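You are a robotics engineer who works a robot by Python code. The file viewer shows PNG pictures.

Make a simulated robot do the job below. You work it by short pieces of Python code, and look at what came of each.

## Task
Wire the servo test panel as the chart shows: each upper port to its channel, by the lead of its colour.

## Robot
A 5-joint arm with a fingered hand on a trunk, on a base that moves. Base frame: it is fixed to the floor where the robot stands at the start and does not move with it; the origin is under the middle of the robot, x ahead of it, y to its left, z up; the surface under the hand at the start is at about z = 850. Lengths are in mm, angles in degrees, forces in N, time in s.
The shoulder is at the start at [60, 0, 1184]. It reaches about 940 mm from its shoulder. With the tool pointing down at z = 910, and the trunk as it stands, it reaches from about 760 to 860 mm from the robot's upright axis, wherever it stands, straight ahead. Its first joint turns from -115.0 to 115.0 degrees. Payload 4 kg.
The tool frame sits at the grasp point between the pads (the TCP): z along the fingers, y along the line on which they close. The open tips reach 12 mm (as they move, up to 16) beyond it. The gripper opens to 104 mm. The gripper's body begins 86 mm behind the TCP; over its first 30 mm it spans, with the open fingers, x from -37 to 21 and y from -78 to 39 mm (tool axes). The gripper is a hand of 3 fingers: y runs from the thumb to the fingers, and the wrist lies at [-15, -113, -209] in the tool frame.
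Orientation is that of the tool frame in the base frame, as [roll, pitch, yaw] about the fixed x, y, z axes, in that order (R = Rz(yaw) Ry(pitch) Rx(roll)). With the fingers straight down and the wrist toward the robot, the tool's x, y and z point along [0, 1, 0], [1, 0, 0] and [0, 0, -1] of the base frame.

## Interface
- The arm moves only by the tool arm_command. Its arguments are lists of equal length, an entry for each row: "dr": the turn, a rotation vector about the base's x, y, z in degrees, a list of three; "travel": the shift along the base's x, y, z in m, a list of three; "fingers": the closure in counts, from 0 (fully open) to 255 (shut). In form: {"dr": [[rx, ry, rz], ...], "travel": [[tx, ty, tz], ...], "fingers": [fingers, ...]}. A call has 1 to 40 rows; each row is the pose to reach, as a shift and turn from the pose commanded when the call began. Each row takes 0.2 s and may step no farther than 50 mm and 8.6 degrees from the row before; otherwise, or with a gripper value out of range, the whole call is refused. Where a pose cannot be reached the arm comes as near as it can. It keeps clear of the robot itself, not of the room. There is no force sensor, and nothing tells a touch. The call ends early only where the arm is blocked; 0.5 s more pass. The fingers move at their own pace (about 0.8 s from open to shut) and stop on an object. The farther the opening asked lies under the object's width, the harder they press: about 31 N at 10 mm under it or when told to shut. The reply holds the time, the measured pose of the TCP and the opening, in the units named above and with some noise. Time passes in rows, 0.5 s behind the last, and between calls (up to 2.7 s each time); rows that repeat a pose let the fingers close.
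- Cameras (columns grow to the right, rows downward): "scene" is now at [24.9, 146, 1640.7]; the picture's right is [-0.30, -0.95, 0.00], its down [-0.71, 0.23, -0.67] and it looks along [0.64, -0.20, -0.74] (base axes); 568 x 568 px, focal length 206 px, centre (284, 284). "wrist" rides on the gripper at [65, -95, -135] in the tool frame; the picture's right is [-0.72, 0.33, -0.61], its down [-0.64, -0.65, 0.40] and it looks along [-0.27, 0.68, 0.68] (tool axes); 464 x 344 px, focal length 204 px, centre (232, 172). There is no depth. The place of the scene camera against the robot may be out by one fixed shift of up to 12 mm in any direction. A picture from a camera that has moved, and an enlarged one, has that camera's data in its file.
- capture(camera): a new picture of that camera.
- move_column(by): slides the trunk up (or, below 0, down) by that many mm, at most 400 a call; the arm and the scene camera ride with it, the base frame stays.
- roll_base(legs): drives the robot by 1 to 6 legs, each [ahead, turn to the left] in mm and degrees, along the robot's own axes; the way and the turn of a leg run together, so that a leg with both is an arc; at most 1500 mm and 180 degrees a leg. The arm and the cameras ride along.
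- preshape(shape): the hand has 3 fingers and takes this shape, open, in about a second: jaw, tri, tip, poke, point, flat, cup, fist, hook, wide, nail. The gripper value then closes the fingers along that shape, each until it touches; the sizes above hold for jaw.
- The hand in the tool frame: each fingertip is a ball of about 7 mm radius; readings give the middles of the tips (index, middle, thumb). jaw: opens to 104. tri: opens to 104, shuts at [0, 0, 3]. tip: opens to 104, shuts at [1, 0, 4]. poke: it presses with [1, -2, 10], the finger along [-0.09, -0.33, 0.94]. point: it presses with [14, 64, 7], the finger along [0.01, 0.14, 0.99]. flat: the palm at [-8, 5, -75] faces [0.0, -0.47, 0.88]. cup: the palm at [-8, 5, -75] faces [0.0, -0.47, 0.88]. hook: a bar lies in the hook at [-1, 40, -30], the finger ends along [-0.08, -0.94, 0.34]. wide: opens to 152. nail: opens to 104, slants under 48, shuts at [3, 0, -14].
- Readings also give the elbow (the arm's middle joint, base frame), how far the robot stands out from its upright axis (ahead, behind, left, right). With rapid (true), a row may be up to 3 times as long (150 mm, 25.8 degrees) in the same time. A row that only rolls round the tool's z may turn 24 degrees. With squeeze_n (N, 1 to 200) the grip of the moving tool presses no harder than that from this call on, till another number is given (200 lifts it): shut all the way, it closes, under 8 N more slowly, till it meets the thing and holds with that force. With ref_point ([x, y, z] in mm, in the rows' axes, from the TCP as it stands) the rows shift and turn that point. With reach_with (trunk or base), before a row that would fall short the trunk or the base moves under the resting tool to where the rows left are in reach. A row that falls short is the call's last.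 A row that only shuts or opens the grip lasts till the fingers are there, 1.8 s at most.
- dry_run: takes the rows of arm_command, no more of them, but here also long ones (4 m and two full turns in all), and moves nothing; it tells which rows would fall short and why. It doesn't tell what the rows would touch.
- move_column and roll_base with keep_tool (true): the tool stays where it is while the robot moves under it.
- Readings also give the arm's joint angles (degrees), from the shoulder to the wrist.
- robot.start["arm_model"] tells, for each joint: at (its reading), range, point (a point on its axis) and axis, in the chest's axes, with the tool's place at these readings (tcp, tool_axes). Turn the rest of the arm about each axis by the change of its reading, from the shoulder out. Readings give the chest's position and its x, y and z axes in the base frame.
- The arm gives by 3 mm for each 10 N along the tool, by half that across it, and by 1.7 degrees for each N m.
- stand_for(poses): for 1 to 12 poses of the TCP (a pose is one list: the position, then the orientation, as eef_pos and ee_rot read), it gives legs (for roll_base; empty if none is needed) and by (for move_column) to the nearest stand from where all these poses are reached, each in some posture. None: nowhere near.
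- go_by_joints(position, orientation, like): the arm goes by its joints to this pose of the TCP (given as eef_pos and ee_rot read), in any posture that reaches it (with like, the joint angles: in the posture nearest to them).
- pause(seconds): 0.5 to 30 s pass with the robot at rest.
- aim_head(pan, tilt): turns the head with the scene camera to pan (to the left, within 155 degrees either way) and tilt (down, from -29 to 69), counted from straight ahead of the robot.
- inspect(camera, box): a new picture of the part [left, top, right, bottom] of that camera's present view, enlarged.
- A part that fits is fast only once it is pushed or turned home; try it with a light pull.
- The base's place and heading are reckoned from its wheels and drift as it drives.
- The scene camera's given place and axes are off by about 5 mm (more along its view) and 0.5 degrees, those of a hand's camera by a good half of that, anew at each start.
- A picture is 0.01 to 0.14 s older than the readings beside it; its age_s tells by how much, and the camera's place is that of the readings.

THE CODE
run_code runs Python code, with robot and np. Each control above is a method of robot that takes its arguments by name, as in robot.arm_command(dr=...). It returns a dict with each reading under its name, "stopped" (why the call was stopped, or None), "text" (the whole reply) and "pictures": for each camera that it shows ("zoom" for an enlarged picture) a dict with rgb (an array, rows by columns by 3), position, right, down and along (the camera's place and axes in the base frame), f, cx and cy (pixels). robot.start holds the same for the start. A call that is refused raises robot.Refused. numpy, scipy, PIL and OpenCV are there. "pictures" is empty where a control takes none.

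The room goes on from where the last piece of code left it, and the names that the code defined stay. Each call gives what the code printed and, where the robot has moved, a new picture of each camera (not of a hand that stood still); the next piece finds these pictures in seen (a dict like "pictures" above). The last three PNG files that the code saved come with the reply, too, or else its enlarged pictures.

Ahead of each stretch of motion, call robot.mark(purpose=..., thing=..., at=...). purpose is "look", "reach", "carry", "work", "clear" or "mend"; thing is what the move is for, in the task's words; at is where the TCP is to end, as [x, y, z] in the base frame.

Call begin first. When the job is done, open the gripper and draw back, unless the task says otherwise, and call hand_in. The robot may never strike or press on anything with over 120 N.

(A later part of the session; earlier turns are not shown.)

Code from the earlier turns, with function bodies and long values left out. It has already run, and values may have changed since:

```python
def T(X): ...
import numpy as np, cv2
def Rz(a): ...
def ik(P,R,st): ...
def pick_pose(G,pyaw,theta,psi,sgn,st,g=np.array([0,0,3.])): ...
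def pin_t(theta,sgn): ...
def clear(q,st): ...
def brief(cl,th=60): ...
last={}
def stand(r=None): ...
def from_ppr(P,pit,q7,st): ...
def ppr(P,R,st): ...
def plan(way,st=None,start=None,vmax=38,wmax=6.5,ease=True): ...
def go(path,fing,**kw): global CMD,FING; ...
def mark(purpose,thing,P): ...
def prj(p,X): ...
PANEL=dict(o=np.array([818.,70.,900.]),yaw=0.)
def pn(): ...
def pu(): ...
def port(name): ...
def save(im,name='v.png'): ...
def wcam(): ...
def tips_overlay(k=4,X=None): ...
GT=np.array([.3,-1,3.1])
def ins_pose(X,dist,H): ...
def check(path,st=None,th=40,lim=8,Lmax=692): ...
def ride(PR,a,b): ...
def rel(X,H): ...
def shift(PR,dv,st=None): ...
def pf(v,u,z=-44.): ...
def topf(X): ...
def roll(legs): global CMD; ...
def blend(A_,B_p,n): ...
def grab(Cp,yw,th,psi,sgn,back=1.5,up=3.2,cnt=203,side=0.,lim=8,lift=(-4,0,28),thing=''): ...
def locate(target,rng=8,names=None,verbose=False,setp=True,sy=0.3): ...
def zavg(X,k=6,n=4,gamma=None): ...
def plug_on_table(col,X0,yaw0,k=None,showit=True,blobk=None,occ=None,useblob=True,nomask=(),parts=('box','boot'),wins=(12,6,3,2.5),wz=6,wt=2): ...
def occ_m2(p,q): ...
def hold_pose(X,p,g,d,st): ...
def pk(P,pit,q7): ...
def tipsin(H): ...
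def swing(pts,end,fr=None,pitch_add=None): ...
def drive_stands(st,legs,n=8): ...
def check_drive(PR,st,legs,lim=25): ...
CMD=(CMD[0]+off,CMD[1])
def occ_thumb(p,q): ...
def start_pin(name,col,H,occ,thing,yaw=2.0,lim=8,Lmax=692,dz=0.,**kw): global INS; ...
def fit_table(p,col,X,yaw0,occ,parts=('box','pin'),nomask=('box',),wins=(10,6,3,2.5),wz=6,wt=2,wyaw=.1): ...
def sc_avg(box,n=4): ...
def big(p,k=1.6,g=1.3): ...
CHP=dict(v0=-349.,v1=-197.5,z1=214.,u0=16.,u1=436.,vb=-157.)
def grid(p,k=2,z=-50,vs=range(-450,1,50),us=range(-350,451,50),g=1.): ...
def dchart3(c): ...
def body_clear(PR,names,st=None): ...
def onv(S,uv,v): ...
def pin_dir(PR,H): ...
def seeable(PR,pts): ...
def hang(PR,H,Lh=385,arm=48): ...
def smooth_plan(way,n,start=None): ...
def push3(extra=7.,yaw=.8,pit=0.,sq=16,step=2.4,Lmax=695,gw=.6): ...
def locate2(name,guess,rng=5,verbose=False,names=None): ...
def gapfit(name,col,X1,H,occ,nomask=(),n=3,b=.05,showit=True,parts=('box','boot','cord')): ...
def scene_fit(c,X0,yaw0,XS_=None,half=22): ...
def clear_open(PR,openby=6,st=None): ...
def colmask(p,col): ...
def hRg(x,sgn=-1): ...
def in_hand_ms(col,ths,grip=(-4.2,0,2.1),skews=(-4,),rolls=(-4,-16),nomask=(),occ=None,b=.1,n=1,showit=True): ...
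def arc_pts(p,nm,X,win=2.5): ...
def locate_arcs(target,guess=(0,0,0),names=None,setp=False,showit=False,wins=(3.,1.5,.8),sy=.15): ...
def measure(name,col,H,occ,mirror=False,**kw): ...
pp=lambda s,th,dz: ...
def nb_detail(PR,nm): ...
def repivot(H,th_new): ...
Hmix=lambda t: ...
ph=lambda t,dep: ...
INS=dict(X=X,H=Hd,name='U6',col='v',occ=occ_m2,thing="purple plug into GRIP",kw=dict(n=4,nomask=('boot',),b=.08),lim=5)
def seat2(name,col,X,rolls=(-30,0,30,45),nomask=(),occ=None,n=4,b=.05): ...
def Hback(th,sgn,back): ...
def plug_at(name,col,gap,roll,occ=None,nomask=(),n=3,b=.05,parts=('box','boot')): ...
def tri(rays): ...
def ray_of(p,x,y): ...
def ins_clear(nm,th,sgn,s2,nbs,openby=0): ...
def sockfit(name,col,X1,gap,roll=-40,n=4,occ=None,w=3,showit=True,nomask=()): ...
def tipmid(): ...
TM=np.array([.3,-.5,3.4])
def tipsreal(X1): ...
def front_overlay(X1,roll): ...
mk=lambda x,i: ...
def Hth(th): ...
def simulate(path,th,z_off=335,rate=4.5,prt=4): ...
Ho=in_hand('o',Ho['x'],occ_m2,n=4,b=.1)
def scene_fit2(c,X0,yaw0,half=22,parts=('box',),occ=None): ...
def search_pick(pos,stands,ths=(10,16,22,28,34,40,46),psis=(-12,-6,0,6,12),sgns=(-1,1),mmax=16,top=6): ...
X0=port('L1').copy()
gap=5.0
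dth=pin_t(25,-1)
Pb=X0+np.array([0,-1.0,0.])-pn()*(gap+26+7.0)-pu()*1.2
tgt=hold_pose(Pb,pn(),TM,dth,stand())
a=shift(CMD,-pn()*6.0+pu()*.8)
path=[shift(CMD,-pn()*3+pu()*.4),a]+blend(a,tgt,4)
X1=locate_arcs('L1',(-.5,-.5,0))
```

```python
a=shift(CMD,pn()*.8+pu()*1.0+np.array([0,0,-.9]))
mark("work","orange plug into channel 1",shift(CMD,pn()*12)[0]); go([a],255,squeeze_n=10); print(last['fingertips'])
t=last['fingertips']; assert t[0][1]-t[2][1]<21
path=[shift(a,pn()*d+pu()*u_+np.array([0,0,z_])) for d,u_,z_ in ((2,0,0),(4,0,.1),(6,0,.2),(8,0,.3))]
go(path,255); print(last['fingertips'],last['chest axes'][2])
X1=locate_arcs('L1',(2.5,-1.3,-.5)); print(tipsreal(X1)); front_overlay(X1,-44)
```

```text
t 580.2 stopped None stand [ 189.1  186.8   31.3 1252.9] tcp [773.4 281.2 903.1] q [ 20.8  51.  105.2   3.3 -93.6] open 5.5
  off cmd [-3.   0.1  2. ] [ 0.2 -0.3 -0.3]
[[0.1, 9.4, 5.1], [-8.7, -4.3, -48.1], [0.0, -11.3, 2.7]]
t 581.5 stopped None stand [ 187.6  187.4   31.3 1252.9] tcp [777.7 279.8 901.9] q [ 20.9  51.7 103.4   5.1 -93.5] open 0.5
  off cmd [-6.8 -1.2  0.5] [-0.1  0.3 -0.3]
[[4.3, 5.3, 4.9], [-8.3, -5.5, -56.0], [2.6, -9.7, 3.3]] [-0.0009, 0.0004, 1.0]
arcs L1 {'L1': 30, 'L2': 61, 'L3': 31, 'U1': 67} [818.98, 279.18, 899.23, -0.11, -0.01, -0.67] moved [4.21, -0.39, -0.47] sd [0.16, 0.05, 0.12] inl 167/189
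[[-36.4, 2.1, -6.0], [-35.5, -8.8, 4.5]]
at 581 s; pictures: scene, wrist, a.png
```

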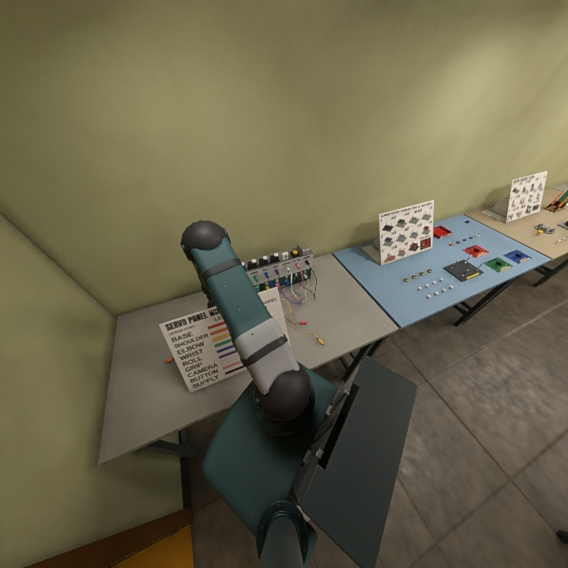

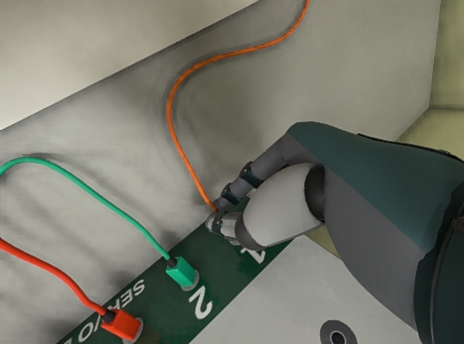

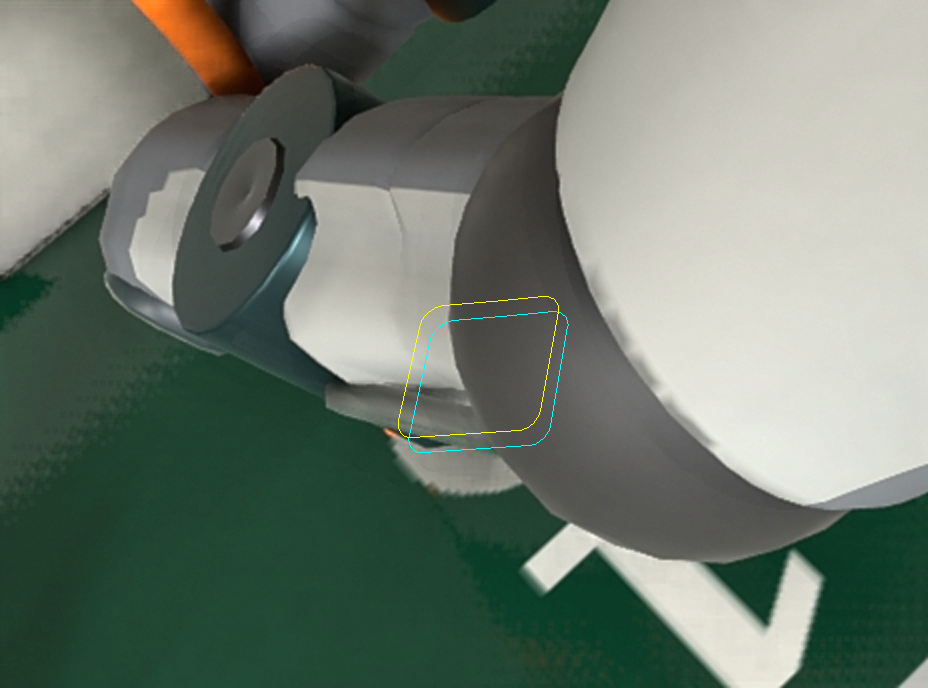

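```python
a=CMD; path=[shift(a,pn()*d+pu()*u_+np.array([0,0,z_])) for d,u_,z_ in ((-.3,1.8,.4),(.5,3.3,.8),(2,3.5,.9))]
go(path,255); print(last['fingertips'],last['chest axes'][2])
X1=locate_arcs('L1',(3,-.5,-.5)); print(tipsreal(X1)); front_overlay(X1,-44)
```

```text
t 582.5 stopped None stand [ 187.8  187.3   31.3 1252.9] tcp [779.8 283.2 903. ] q [ 20.5  51.9 102.7   5.8 -93.4] open 0.5
  off cmd [-6.6 -1.3  0.7] [ 0.1  0.5 -0.3]
[[5.2, 5.4, 3.9], [-9.0, -2.6, -57.5], [2.6, -9.7, 3.3]] [-0.0008, 0.0003, 1.0]
arcs L1 {'L1': 21, 'L2': 66, 'L3': 25, 'U1': 59} [819.11, 278.67, 899.83, -0.17, -0.07, -0.72] moved [4.34, -0.9, 0.13] sd [0.19, 0.05, 0.14] inl 140/171
[[-35.8, 6.5, -5.3], [-33.6, -4.8, 4.8]]
at 583 s; pictures: scene, wrist, a.png
```

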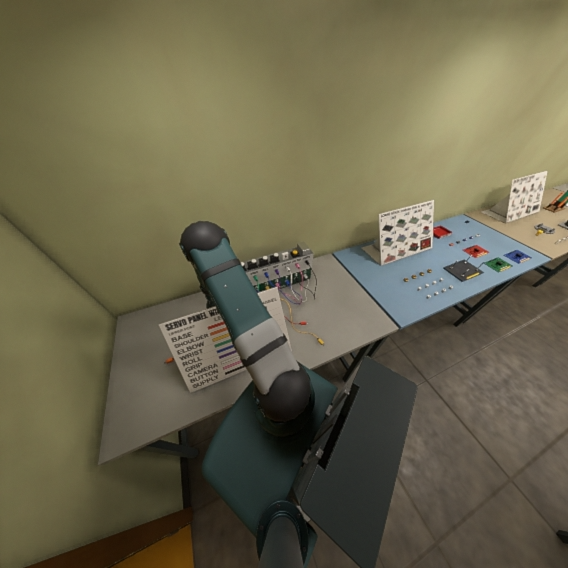

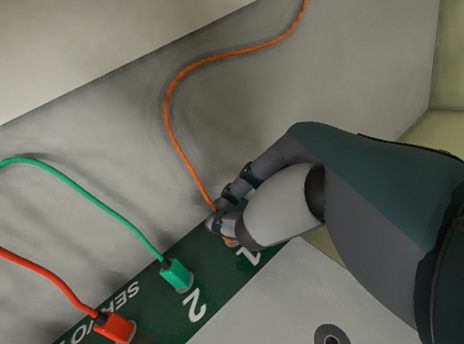

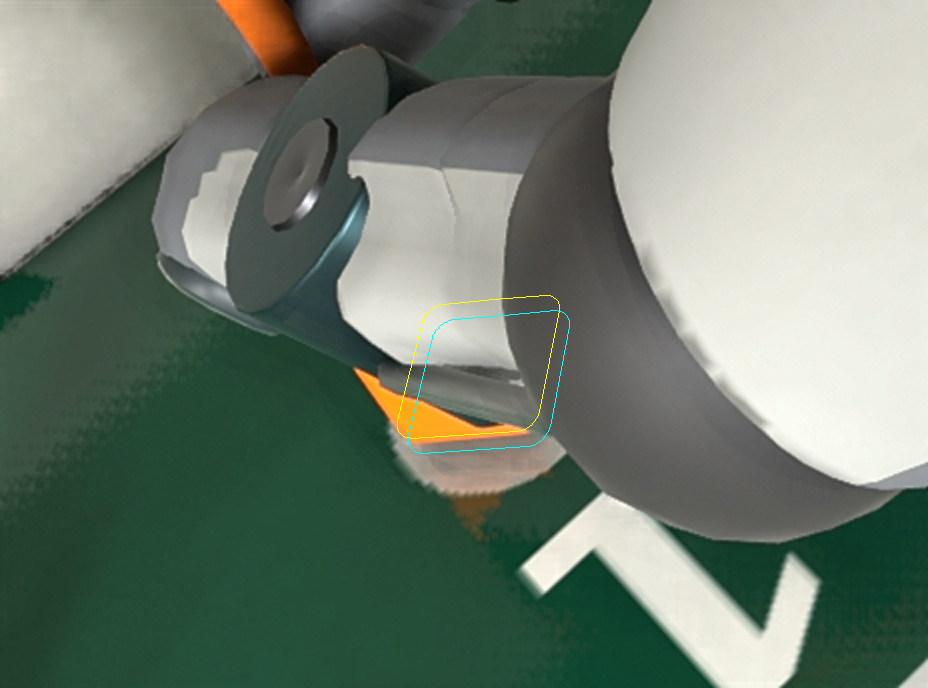

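```python
a=CMD; path=[shift(a,pn()*d+pu()*u_+np.array([0,0,z_])) for d,u_,z_ in ((1.5,.1,.1),(3,.2,.2))]
go(path,255); print(last['fingertips'],last['chest axes'][2])
X1=locate_arcs('L1',(4.5,-.9,0)); print(tipsreal(X1)); front_overlay(X1,-44)
```

```text
t 583.4 stopped None stand [ 187.5  187.4   31.3 1252.9] tcp [782.1 284.1 903.6] q [ 20.6  51.9 102.2   6.4 -93.5] open 0.5
  off cmd [-7.4 -0.5  1.1] [-0.1  0.7 -0.3]
[[5.2, 5.4, 3.9], [-9.0, -2.6, -57.5], [2.6, -9.7, 3.3]] [-0.0009, 0.0005, 1.0]
arcs L1 {'L1': 25, 'L2': 65, 'L3': 28, 'U1': 63} [820.48, 278.83, 899.26, -0.15, -0.1, -0.78] moved [5.7, -0.73, -0.44] sd [0.17, 0.05, 0.14] inl 154/181
[[-34.1, 6.5, -4.6], [-32.0, -4.8, 5.6]]
at 583 s; pictures: scene, wrist, a.png
```

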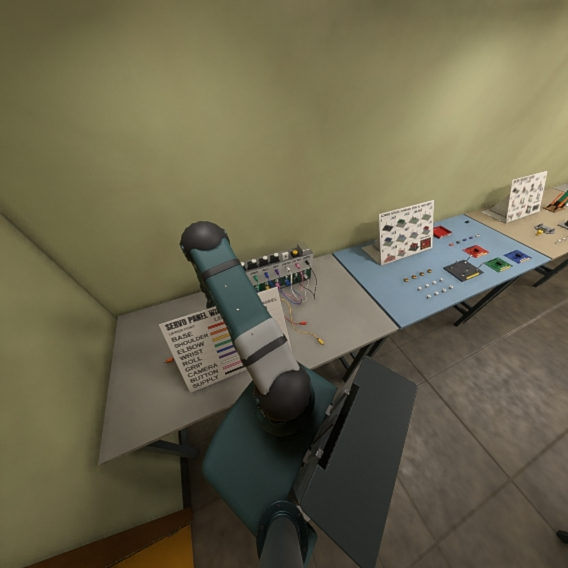

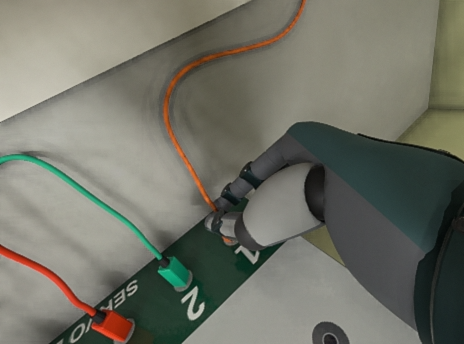

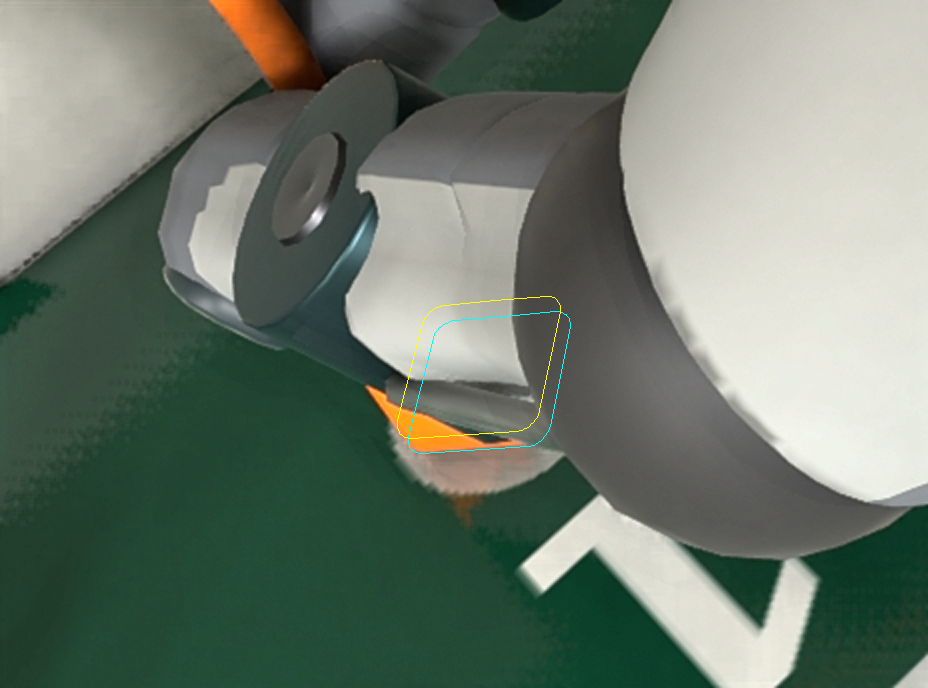

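```python
a=CMD; path=[shift(a,-pn()*d+pu()*u_+np.array([0,0,z_])) for d,u_,z_ in ((2.5,.3,-.2),(5.5,0,-.6),(8.3,-.4,-1.0),(10.3,-.6,-1.2))]
mark("work","light pull on orange plug",path[-1][0]); go(path,255); print(last['fingertips'],last['chest axes'][2])
X1=locate_arcs('L1',(-1,-1,-.5)); print(tipsreal(X1)); front_overlay(X1,-44)
ot=scene_fit2('o',pf(-185,503),98)
```

```text
t 584.4 stopped None stand [ 190.4  186.8   31.3 1251.6] tcp [777.8 283.4 902.1] q [ 20.5  51.4 103.9   4.7 -93.6] open 0.4
  off cmd [-1.3 -0.8  0.8] [ 0.2  0.1 -0.2]
[[4.0, 5.1, 3.8], [-9.0, -2.6, -57.5], [0.7, -10.5, 3.0]] [0.0003, -0.0001, 1.0]
arcs L1 {'L1': 13, 'L2': 65, 'L3': 25, 'U1': 59} [814.07, 279.11, 898.78, -0.14, -0.03, -0.69] moved [-0.7, -0.46, -0.92] sd [0.21, 0.05, 0.14] inl 139/162
[[-37.0, 5.8, -4.6], [-34.3, -5.6, 6.2]]
o [-185.8  505.2  -43.7] 95.7 99 99
at 584 s; pictures: scene, wrist, a.png
```

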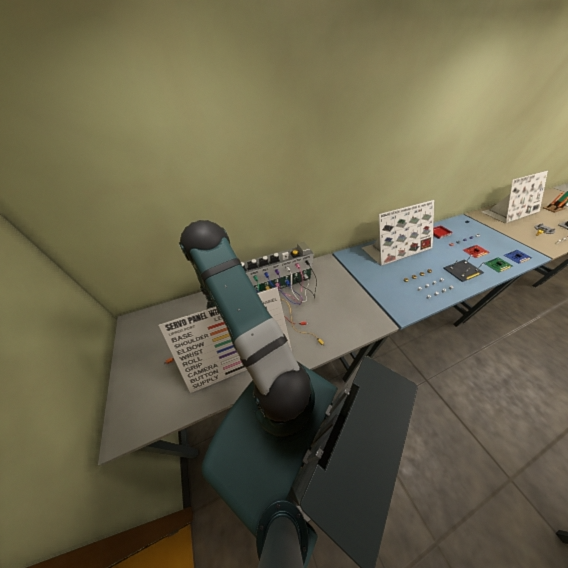

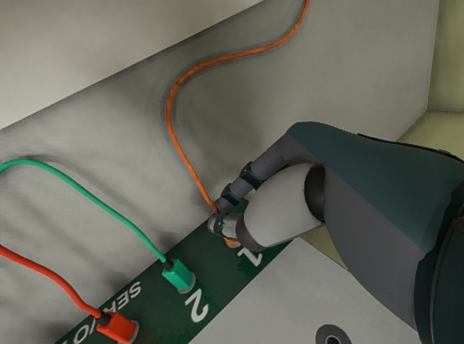

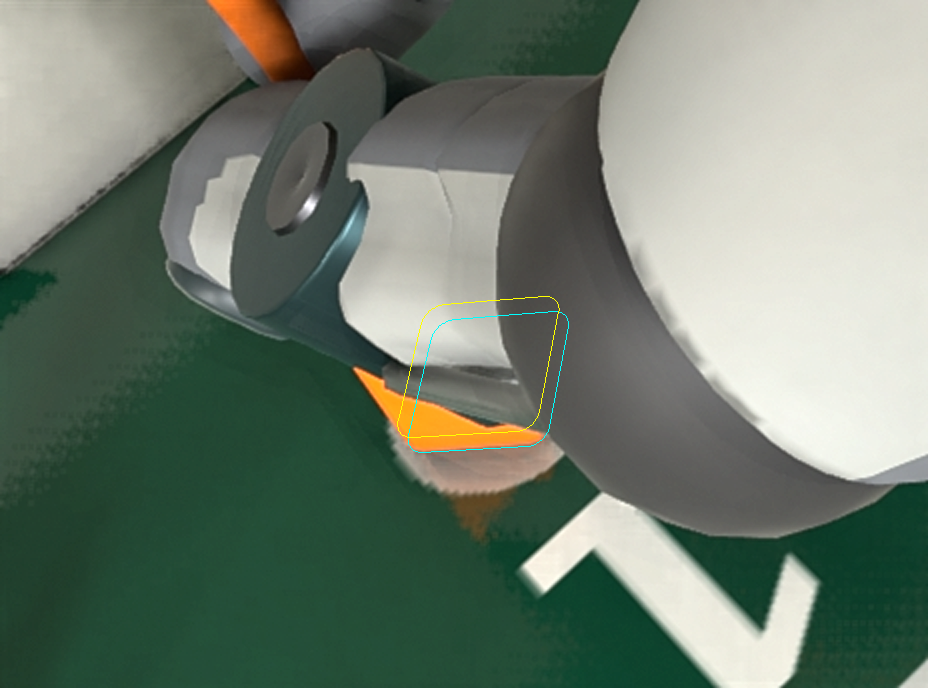

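```python
print(last['stands out']); st=stand(); legs=[[0,89-st[2]],[203,0]]; s2=drive_stands(st,legs)[-1]; print(s2)
(v,u),yw=ot[:2]; Ct=pf(v,u,-43.7); yt=yw+PANEL['yaw']
for th,psi in ((5,4),(6,0),(6,4),(7,2)):
    P,R,m=pick_pose(Ct+[0,0,2],yt,th,psi,-1,s2,GT); q=ik(P,R,s2)[0]; print(th,psi,round(m,1),q,brief(clear(q,s2),70))
hov2=pick_pose(Ct+[0,0,42],yt,6,2,-1,s2,GT)[:2]; k2=ppr(*hov2,s2); print(k2)
Pp=pf(-200,490,325); pre2=(Pp,from_ppr(Pp,196,k2[4]-4,s2)); pre=ride(pre2,s2,st); print(topf(pre[0]),ik(*pre,st)[0])
check_drive(pre,st,legs)
a=shift(CMD,pn()*.6); b0=shift(a,-a[1][:,2]*7); b=shift(a,-a[1][:,2]*22+pn()*3); kb=ppr(*b,st); print(kb[3:])
way=[b,pk(pf(-48,240,95),kb[3]+8,kb[4]+6),pk(pf(-66,200,235),172,-45),pk(pf(-130,80,320),184,55),pre]
path=[b0]+plan(way,start=b0,vmax=42,wmax=8.3); check(path,lim=12)
```

```text
[584.0, 286.0, 326.0, 326.0]
(np.float64(193.95158575348734), np.float64(389.81326578842396), np.float64(88.99999999999997), np.float64(1251.6))
5 4 18.4 [ 72.8  66.1  80.9  66.3 170.9] {'chart': (52, 'fore'), 'table': (13, 'finger')}
6 0 18.9 [ 72.9  68.9  75.9  72.6 170.1] {'chart': (51, 'fore'), 'table': (14, 'finger')}
6 4 19.7 [ 73.   66.1  80.8  66.5 169.1] {'chart': (51, 'fore'), 'table': (13, 'finger')}
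7 2 20.5 [ 73.1  67.6  78.2  69.8 167.9] {'chart': (50, 'fore'), 'table': (14, 'finger')}
[631.4 566.5 901.1 215.4 169.6]
[-256.2 -147.5  325. ] [ 74.7  15.   98.7  82.3 165.6]
drive ends [ 194.   389.8   89.  1251.6] axis-leg min 401 max u 390 {}
[159.9 -93.8]
rows 43 joint margin 6.4 Lmax 535 end q [ 74.7  15.   98.7  82.3 165.6] {'chart': (17, 'cam'), 'panel': (34, 'mid')}
at 584 s; pictures: none, as the robot has not moved
```

```python
S=sc_avg([110,400,270,560],3); k=1.4; im=np.ascontiguousarray(big(S,k,1.8).astype(np.uint8))
for v_ in (200,300,400,500,600):
    for u_ in (600,700,750,800):
        c=prj(S,np.array([v_,u_,0.]))*k; c=tuple(int(a) for a in c); cv2.circle(im,c,2,(255,0,0),-1); cv2.putText(im,'%d,%d'%(v_,u_),(c[0]+2,c[1]-2),0,.33,(255,255,0),1)
for z in range(0,851,100):
    c=prj(S,np.array([420,760,z]))*k; cv2.circle(im,tuple(int(a) for a in c),3,(0,255,255),-1)
save(im,'s.png')
```

```text
at 584 s; pictures: s.png
```

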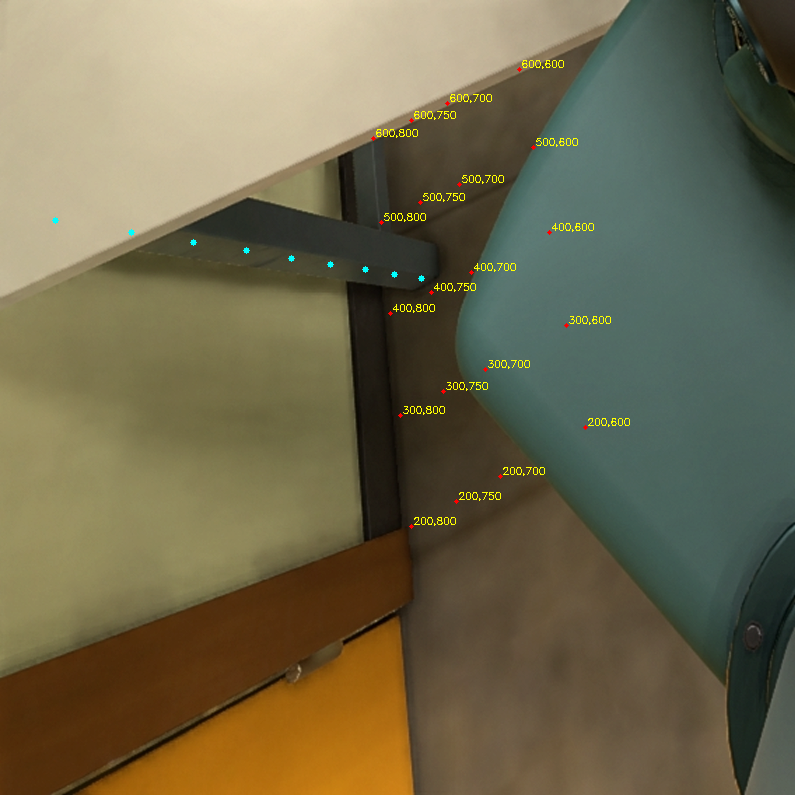

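```python
pre2=(Pp,from_ppr(Pp,194,115,s2)); pre=ride(pre2,s2,st); check_drive(pre,st,legs)
way=[b,pk(pf(-46,240,95),kb[3]+10,kb[4]+6),pk(pf(-64,200,235),173,-48),pk(pf(-130,80,320),184,30),pre]
path=[b0]+plan(way,start=b0,vmax=42,wmax=8.3); check(path,lim=12)
mark("clear","orange plug in channel 1",b[0]); go([a],198); 
mark("reach","orange lead's free plug",hov2[0]); go(path,196)
roll(legs); st=stand()
```

```text
drive ends [ 194.   389.8   89.  1251.6] axis-leg min 401 max u 390 {}
rows 38 joint margin 31.3 Lmax 540 end q [ 78.8  15.1  98.8  80.1 115. ] {'chart': (21, 'cam'), 'panel': (34, 'mid')}
t 585.1 stopped None stand [ 189.9  186.8   31.3 1251.7] tcp [776.5 283.8 902.7] q [ 20.5  51.5 103.8   4.8 -93.6] open 15.4
  off cmd [-3.3 -0.3  1.4] [-0.1  0.2 -0.2]
t 593.3 stopped None stand [ 190.1  186.6   31.3 1251.7] tcp [ 551.1  -85.3 1224.5] q [ 79.   15.   98.9  80.2 114.8] open 24.4
  off cmd [-3.1 -0.5 -0.2] [ 0.   0.1 -0.1]
t 597.7 stopped None stand [ 194.   389.2   89.  1251.4] tcp [ 615.4  550.7 1224.7] q [ 78.9  14.9  99.1  80.1 114.9] open 24.4
at 598 s; pictures: scene, wrist
```

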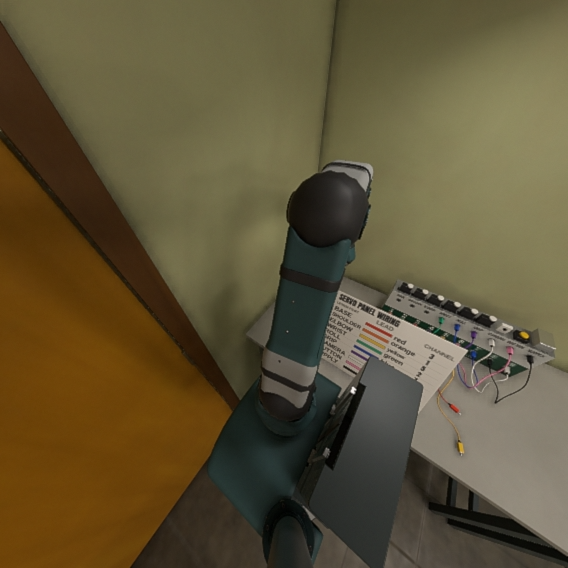

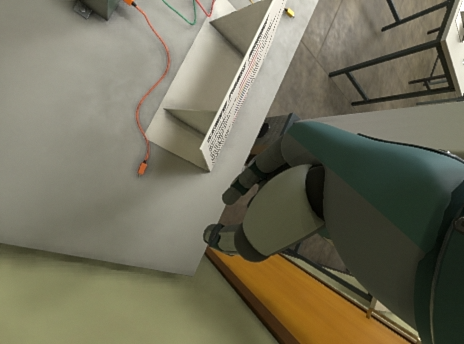

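```python
Ct2,yt2=plug_on_table('o',Ct,yt,occ=occ_thumb,showit=False)
W=wcam(); print('chart top-left corner predicted px',prj(W,pf(CHP['v1'],437,CHP['z1'])),'foot corner',prj(W,pf(-158,437,-50)))
hov2=pick_pose(Ct2+Rz(yt2)@np.array([-3,0,42]),yt2,6,2,-1,st,GT); print('mis',hov2[2]); hov2=hov2[:2]; k2=ppr(*hov2,st)
way=swing([hov2[0]+np.array([0,14,150.])],hov2,fr=[.7])+[hov2]
path=plan(way,vmax=36,wmax=7); check(path,lim=20)
assert np.linalg.norm(Ct2-Ct)<15
mark("reach","orange lead's free plug",hov2[0]); go(path,194)
Ct3,yt3=plug_on_table('o',Ct2,yt2,occ=occ_thumb,wz=.5,wt=.5)
```

```text
plug o [633.17, 563.11, 94.67, 0.29, -0.03, 0.12] 97 97 0.19 panel frame [-185.   501.3  -43.7]
chart top-left corner predicted px [199.9 150.2] foot corner [143.1 138.3]
mis 18.851928355345407
rows 12 joint margin 2.4 Lmax 574 end q [ 73.8  61.9  81.8  71.7 169.6] {'chart': (20, 'knuckle')}
t 600.6 stopped None stand [ 194.6  389.    89.  1252.4] tcp [631.5 557.8 902.4] q [ 73.9  61.7  82.1  71.7 169.5] open 26.0
  off cmd [-0.9 -1.8  1.3] [-0.  0. -0.]
plug o [634.2, 563.44, 95.06, 1.41, 0.87, -1.84] 115 114 0.15 panel frame [-184.   501.7  -42.6]
at 601 s; pictures: scene, wrist, plug.png
```

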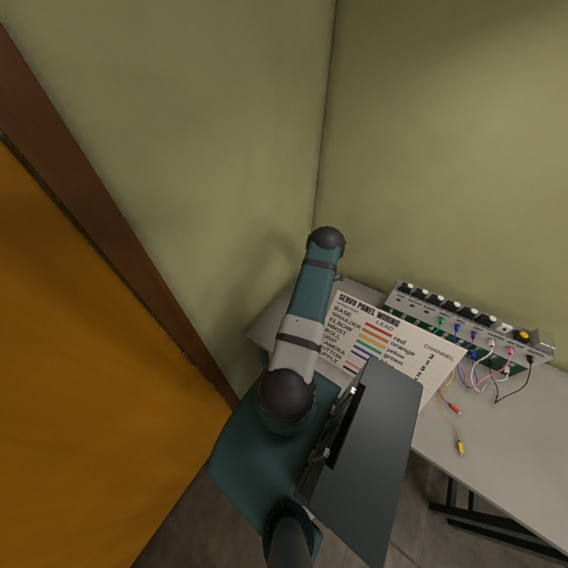

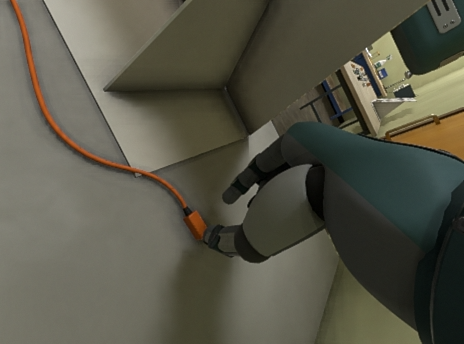

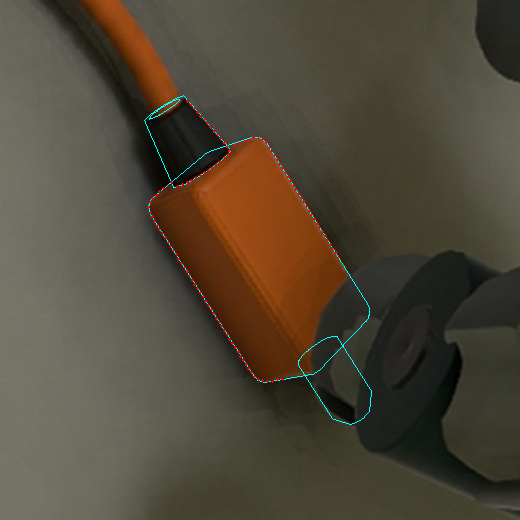

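```python
Cu=Ct3-[0,0,.4]
grab(Cu,yt3,6,1,-1,back=3.5,up=2.0,cnt=194,lim=8,thing="orange lead's free plug")
C3,y3=fit_table(zavg(Cu,6,3),'o',Cu,yt3,occ_m2,parts=('box','boot'),nomask=(),wz=.5)
R2=Rz(y3); print([(R2.T@(CMD[0]+CMD[1]@np.array(t)-C3)).round(1) for t in (last['fingertips'][0],last['fingertips'][2])])
```

```text
mis 18.3
rows 6 joint margin 2.1 Lmax 589 end q [ 73.8  68.2  77.2  71.1 169.9] {'table': (15, 'finger')}
t 602.1 stopped None stand [ 194.4  388.9   89.  1252.4] tcp [633.2 557.3 863. ] q [ 73.9  67.8  77.7  70.8 169.6] open 26.1
  off cmd [-0.3 -2.2  1.2] [ 0.3 -0.1  0. ]
[[-0.3, 19.6, 4.0], [-7.8, -4.2, -47.8], [-0.1, -21.0, 3.2]]
plug o [634.59, 563.37, 94.45, 1.21, 0.06, 0.03] [{'box': 68, 'boot': 47}] 114 0.1 panel frame [-183.6  501.6  -42.8]
[array([-9.4, 20.1,  0.6]), array([  3.5, -18.4,   2.1])]
at 602 s; pictures: scene, wrist, tips.png, plug.png
```

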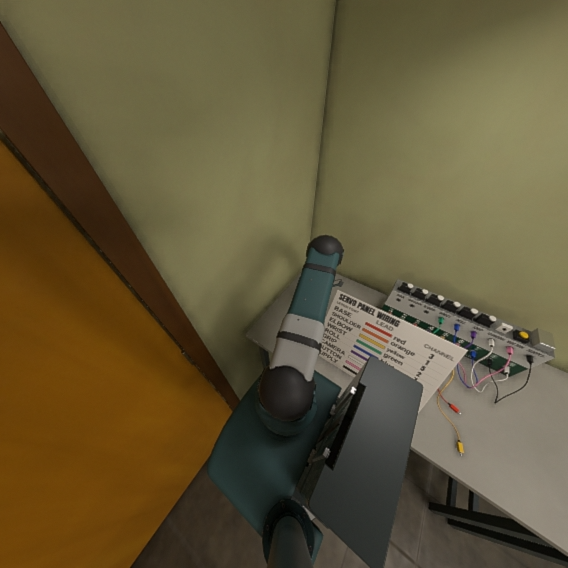

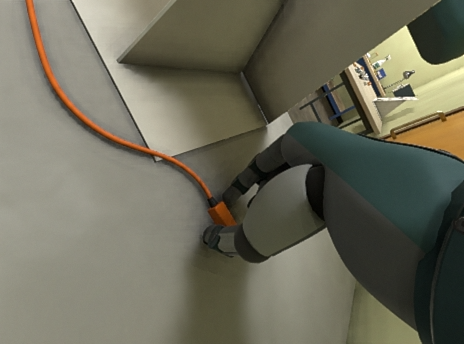

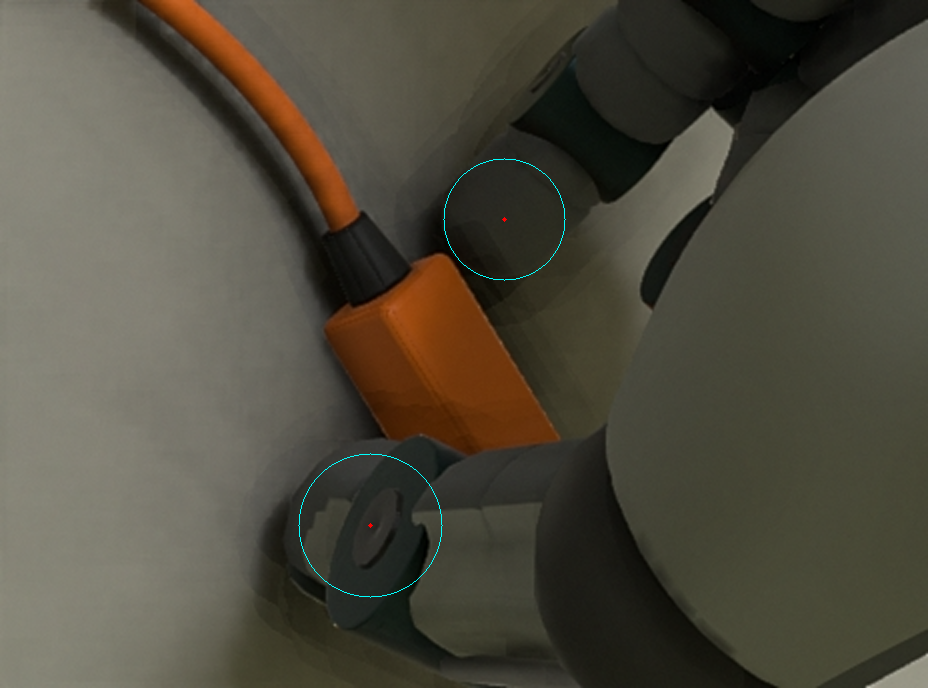

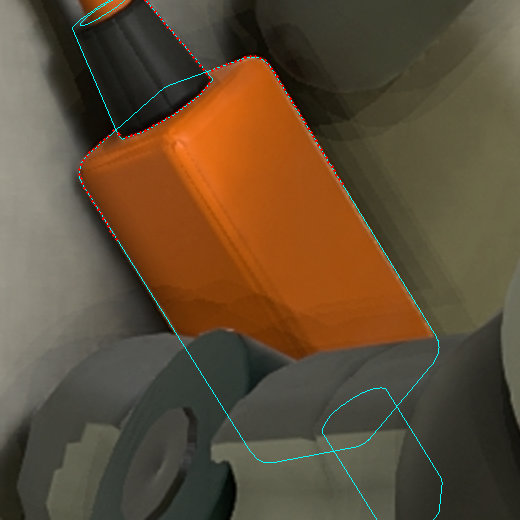

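```python
a=shift(CMD,R2@np.array([-1.0,-.3,.5])); go([a],255,squeeze_n=7); print(last['fingertips'])
Cin=CMD[1].T@(C3-CMD[0]); print(Cin)
Ho=in_hand_ms('o',(6,),grip=(-3.8,0,1.8),skews=(18,8,0,-8,-18),rolls=(0,),b=.06,n=3); tipsin(Ho); print(pin_dir(CMD,Ho))
```

```text
t 602.7 stopped None stand [ 194.4  388.8   89.  1252.4] tcp [631.3 556.9 862.4] q [ 74.   67.6  78.   70.7 169.5] open 13.2
  off cmd [-2.6 -1.6  0.1] [ 0.3 -0.2  0.2]
[[-0.3, 13.3, 4.6], [-7.8, -4.2, -47.8], [-0.2, -14.9, 2.6]]
[-3.6 -2.4  5.8]
hand(ms) [-4.6, -0.3, 10.4, 7.7, -19.1, -4.3] 81 80 0.12
tips in plug frame [array([-9.2, 10.8,  6. ]), array([ -0.3, -16. ,   6. ])]
(94, -1, np.float64(0.99))
at 603 s; pictures: scene, wrist, hand.png
```

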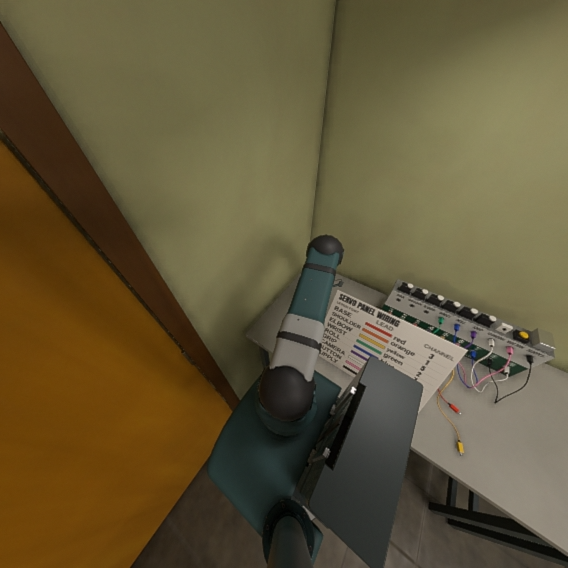

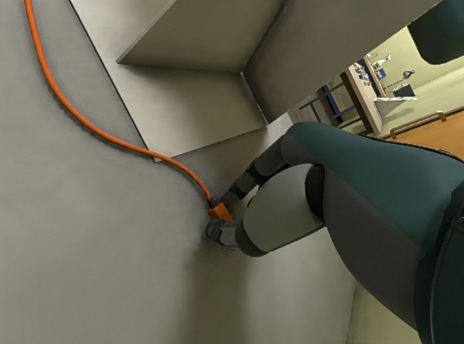

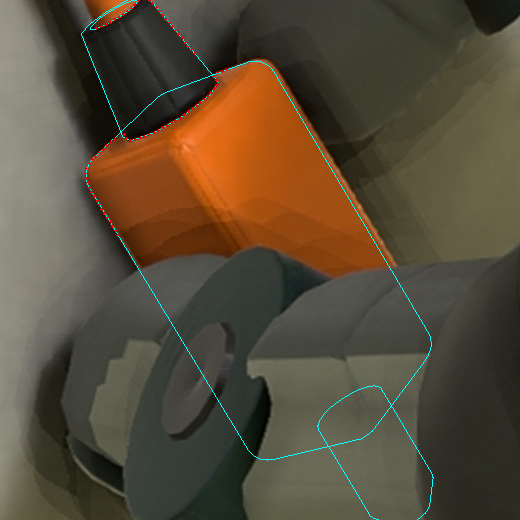

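```python
go([CMD,CMD],255,squeeze_n=13); print(last['fingertips'])
Ho=in_hand_ms('o',(6,),grip=(-3.8,0,1.8),skews=(0,-8,-18),rolls=(0,),b=.06,n=3); tipsin(Ho); print(pin_dir(CMD,Ho))
```

```text
t 603.6 stopped None stand [ 194.5  388.9   89.  1252.4] tcp [631.6 556.9 862.3] q [ 74.   67.6  78.   70.6 169.5] open 7.4
  off cmd [-2.4 -1.7 -0. ] [ 0.3 -0.2  0.2]
[[1.0, 9.5, 3.9], [-7.3, -3.7, -53.2], [-1.3, -12.0, 1.4]]
hand(ms) [-4.3, -0.6, 8.2, 7.4, 1.2, -4.5] 89 85 0.15
tips in plug frame [array([-5.6,  9.9,  4.4]), array([ -4. , -11.8,   5.4])]
(114, -1, np.float64(1.0))
at 604 s; pictures: scene, wrist, hand.png
```

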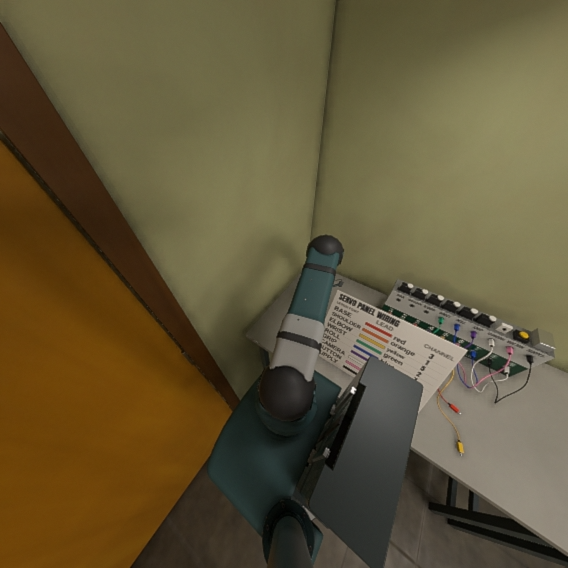

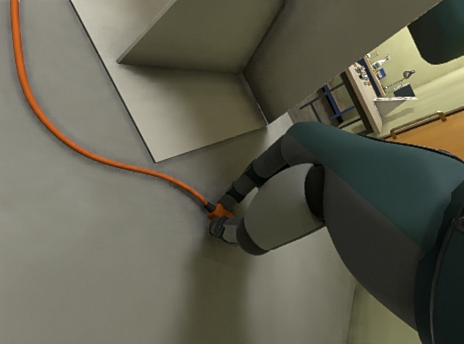

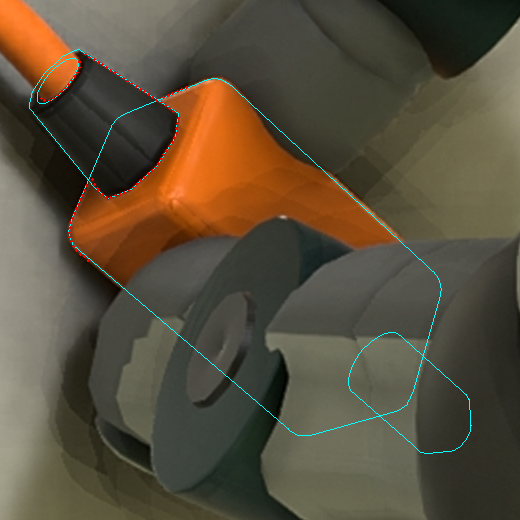

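```python
G0=CMD[0]+CMD[1]@GT
pp=lambda th,dz,psi=1:pick_pose(G0+[0,0,dz],yt3+25,th,psi,-1,st,GT)[:2]
path=[pp(th,-.1) for th in (9,13,17,21,25,28,30)]; check(path,lim=8)
mark("carry","orange lead's second plug to SHOULDER",port('U2')-pn()*45); go(path,255); print(last['fingertips'])
Ho=in_hand_ms('o',(18,24,30),grip=(-4.5,0,3),skews=(0,8),rolls=(-3,),b=.06,n=3); tipsin(Ho); print(pin_dir(CMD,Ho))
```

```text
rows 7 joint margin 7.0 Lmax 628 end q [ 76.9  75.7  64.2  85.5 135.4] {'chart': (27, 'fore'), 'table': (13, 'finger')}
t 605.3 stopped None stand [ 194.5  388.8   89.  1252.4] tcp [634.3 555.6 863.9] q [ 77.1  75.2  64.8  85.5 135.3] open 7.3
  off cmd [-0.8 -1.7  2. ] [ 0.2 -0.   0.1]
[[1.0, 9.5, 3.9], [-8.1, -2.8, -58.4], [1.3, -12.1, 2.7]]
hand(ms) [-2.3, -1.5, 8.1, 17.4, -9.7, -2.5] 84 76 0.18
tips in plug frame [array([-6.2,  9.9,  3.5]), array([ -3.2, -11.5,   3.6])]
(126, 13, np.float64(0.98))
at 606 s; pictures: scene, wrist, hand.png
```

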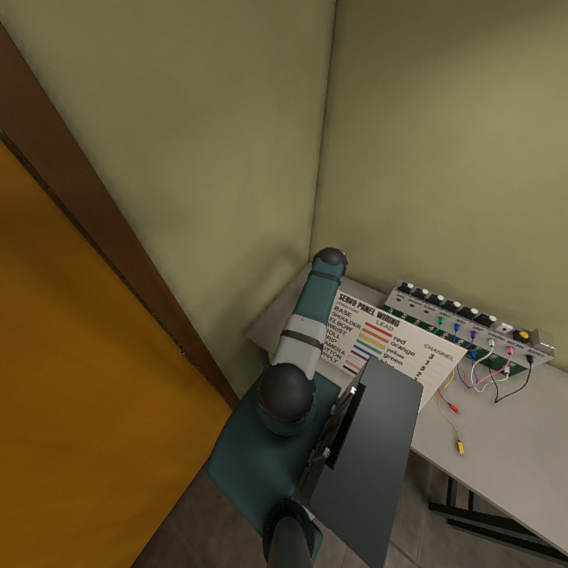

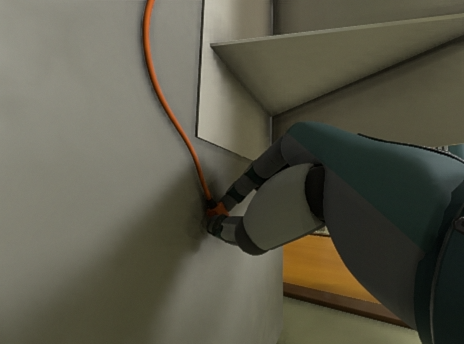

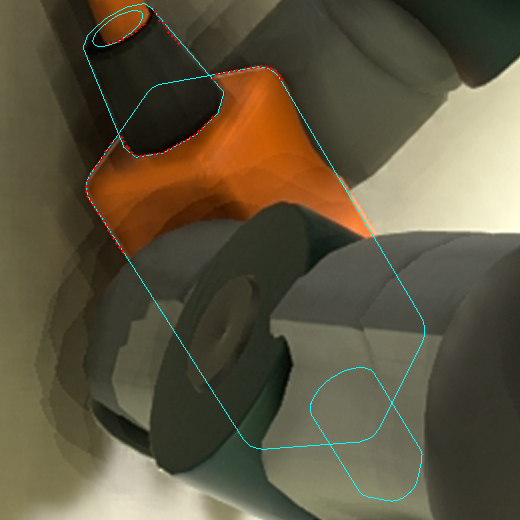

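```python
path=[pp(32,-1.2),pp(34,-2.1)]; check(path,lim=8); go(path,255); print(last['fingertips'])
Ho=in_hand_ms('o',(20,26,32),grip=(-4.5,0,3),skews=(-8,),rolls=(-3,),b=.06,n=3); tipsin(Ho); print(pin_dir(CMD,Ho))
```

```text
rows 2 joint margin 25.6 Lmax 639 end q [ 77.3  78.5  59.9  89.4 131. ] {'chart': (20, 'fore'), 'table': (10, 'finger')}
t 606.2 stopped None stand [ 194.1  388.8   89.  1252.4] tcp [634.4 555.6 862.8] q [ 77.5  77.6  61.   89.  130.9] open 7.4
  off cmd [-0.9 -1.6  3. ] [ 0.1 -0.2 -0.1]
[[1.0, 9.5, 3.9], [-8.1, -2.8, -58.4], [1.3, -12.1, 2.7]]
hand(ms) [-2.3, -2.2, 7.3, 24.7, -11.6, -2.4] 74 72 0.18
tips in plug frame [array([-6.7, 10.5,  2.2]), array([ -3.2, -10.8,   2.3])]
(127, 9, np.float64(0.99))
at 607 s; pictures: scene, wrist, hand.png
```

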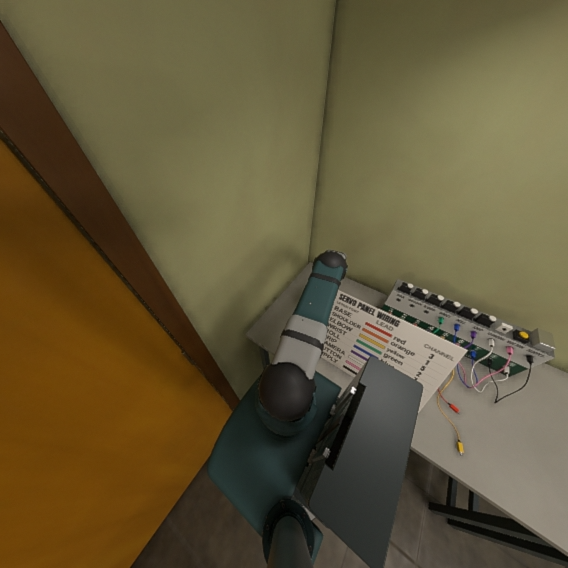

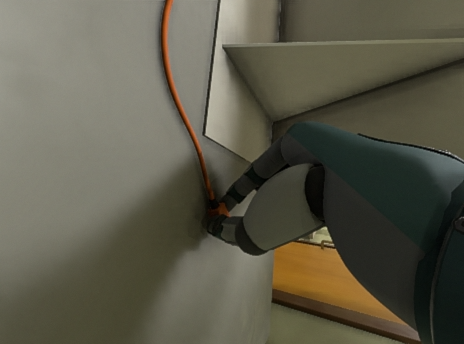

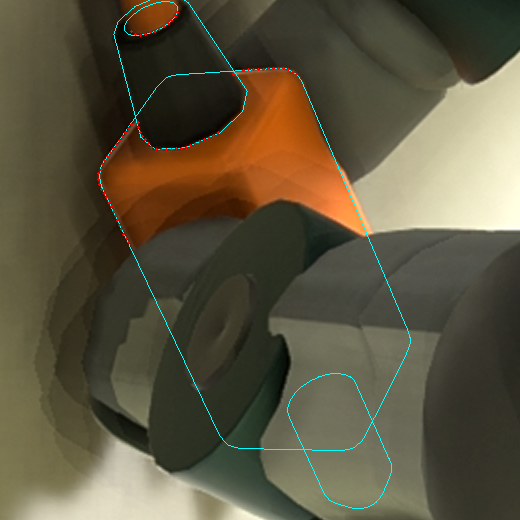

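```python
Hn=Hth(25); Hn=dict(Hn,tip=Ho['C']+Hn['d']*23)
X=port('U2'); end=ins_pose(X+[0,0,8],22,Hn); ke=ppr(*end,st); print(topf(end[0]),ke[3:],ppr(*CMD,st)[3:])
way=[shift(CMD,(6,-2,26)),pk(pf(-140,492,85),214,100),pk(pf(-92,420,185),192,20),pk(pf(-66,320,215),174,-62),pk(pf(-58,225,170),164,ke[4]+12),end]
path=plan(way,vmax=36,wmax=8.3); check(path,lim=-50)
for p_ in path[::3]: q=ik(*p_,st)[0]; print(topf(p_[0]).round(0),q.round(0),pin_dir(p_,Ho),'%.0f'%np.linalg.norm(p_[0]-port('L1')+pn()*34),brief(clear(q,st),45))
```

```text
[-50.3 170.5 110.5] [ 160.7 -125. ] [227.7 130.9]
rows 34 joint margin 5.5 Lmax 637 end q [ 106.5   43.7   95.2   21.9 -125. ] {'chart': (27, 'cam'), 'table': (27, 'finger')}
[-179.  494.  -23.] [ 78.  76.  61.  91. 131.] (127, 9, np.float64(0.99)) 311 {'chart': (29, 'fore'), 'table': (27, 'finger')}
[-152.  493.   57.] [ 80.  64.  68.  88. 114.] (141, 15, np.float64(0.93)) 302 {}
[-132.  489.  104.] [81. 57. 71. 82. 90.] (163, 16, np.float64(0.82)) 305 {}
[-115.  470.  143.] [84. 53. 71. 79. 65.] (186, 11, np.float64(0.69)) 299 {}
[-101.  441.  171.] [87. 50. 71. 76. 39.] (208, 3, np.float64(0.62)) 287 {}
[-90. 414. 188.] [89. 48. 71. 72. 14.] (231, -5, np.float64(0.6)) 276 {}
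[-80. 387. 201.] [ 90.  45.  72.  67. -11.] (254, -11, np.float64(0.64)) 266 {}
[-72. 357. 211.] [ 92.  42.  76.  62. -35.] (279, -12, np.float64(0.7)) 254 {}
[-66. 322. 215.] [ 94.  38.  82.  54. -61.] (303, -8, np.float64(0.76)) 240 {}
[-62. 281. 204.] [ 96.  35.  89.  45. -87.] (326, -2, np.float64(0.77)) 215 {}
[-57. 217. 164.] [ 102.   37.   96.   31. -115.] (348, 5, np.float64(0.71)) 165 {}
[-50. 171. 110.] [ 107.   44.   95.   22. -125.] (353, 7, np.float64(0.66)) 122 {'chart': (27, 'cam')}
at 607 s; pictures: none, as the robot has not moved
```

```python
way=[shift(CMD,(6,-2,26)),pk(pf(-138,486,70),214,116),pk(pf(-96,410,140),196,80),pk(pf(-78,340,165),181,5),pk(pf(-66,285,180),169,-72),pk(pf(-56,218,160),163,ke[4]+11),end]
path=plan(way,vmax=36,wmax=8.3); check(path,lim=15)
print([round(np.linalg.norm(p_[0]-(p_[1]@Ho['d'])*70-port('L1')+pn()*60)) for p_ in path[::3]])
mark("carry","orange lead's second plug to SHOULDER",end[0]); go(path,255); print(last['fingertips'])
X=locate('U2',rng=10,verbose=False)
Ho=in_hand_ms('o',(20,26),grip=(-5,0,2.3),skews=(-8,0),rolls=(-3,),b=.1,n=3); tipsin(Ho); rel(port('U2'),Ho)
```

```text
rows 34 joint margin 5.5 Lmax 637 end q [ 106.5   43.7   95.2   21.9 -125. ] {'chart': (27, 'cam'), 'table': (27, 'finger')}
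[235, 229, 221, 228, 242, 250, 253, 249, 236, 210, 168, 125]
t 613.7 stopped None stand [ 194.4  388.7   89.  1252.4] tcp [ 762.1  229.  1011.1] q [ 106.6   43.3   95.5   21.8 -125.4] open 7.1
  off cmd [-1.8 -1.7  0.9] [-0.1 -0.   0.2]
[[1.6, 9.0, 4.1], [-7.7, -3.5, -58.8], [1.3, -12.1, 2.7]]
locate U2 U3U4 [813.89, 223.13, 998.59, 0.12, 0.0, -0.91] moved [-0.23, -1.44, -1.11] sd [0.64, 0.22, 0.59] res 0.1
hand(ms) [-2.3, -1.4, 8.5, 15.0, -4.5, -4.6] 125 119 0.17
tips in plug frame [array([-5.7,  9.6,  4. ]), array([ -4.2, -11.4,   3.7])]
tip rel socket [-21.69, 3.49, 11.24] dir err [5.4, 8.7]
at 614 s; pictures: scene, wrist, hand.png
```

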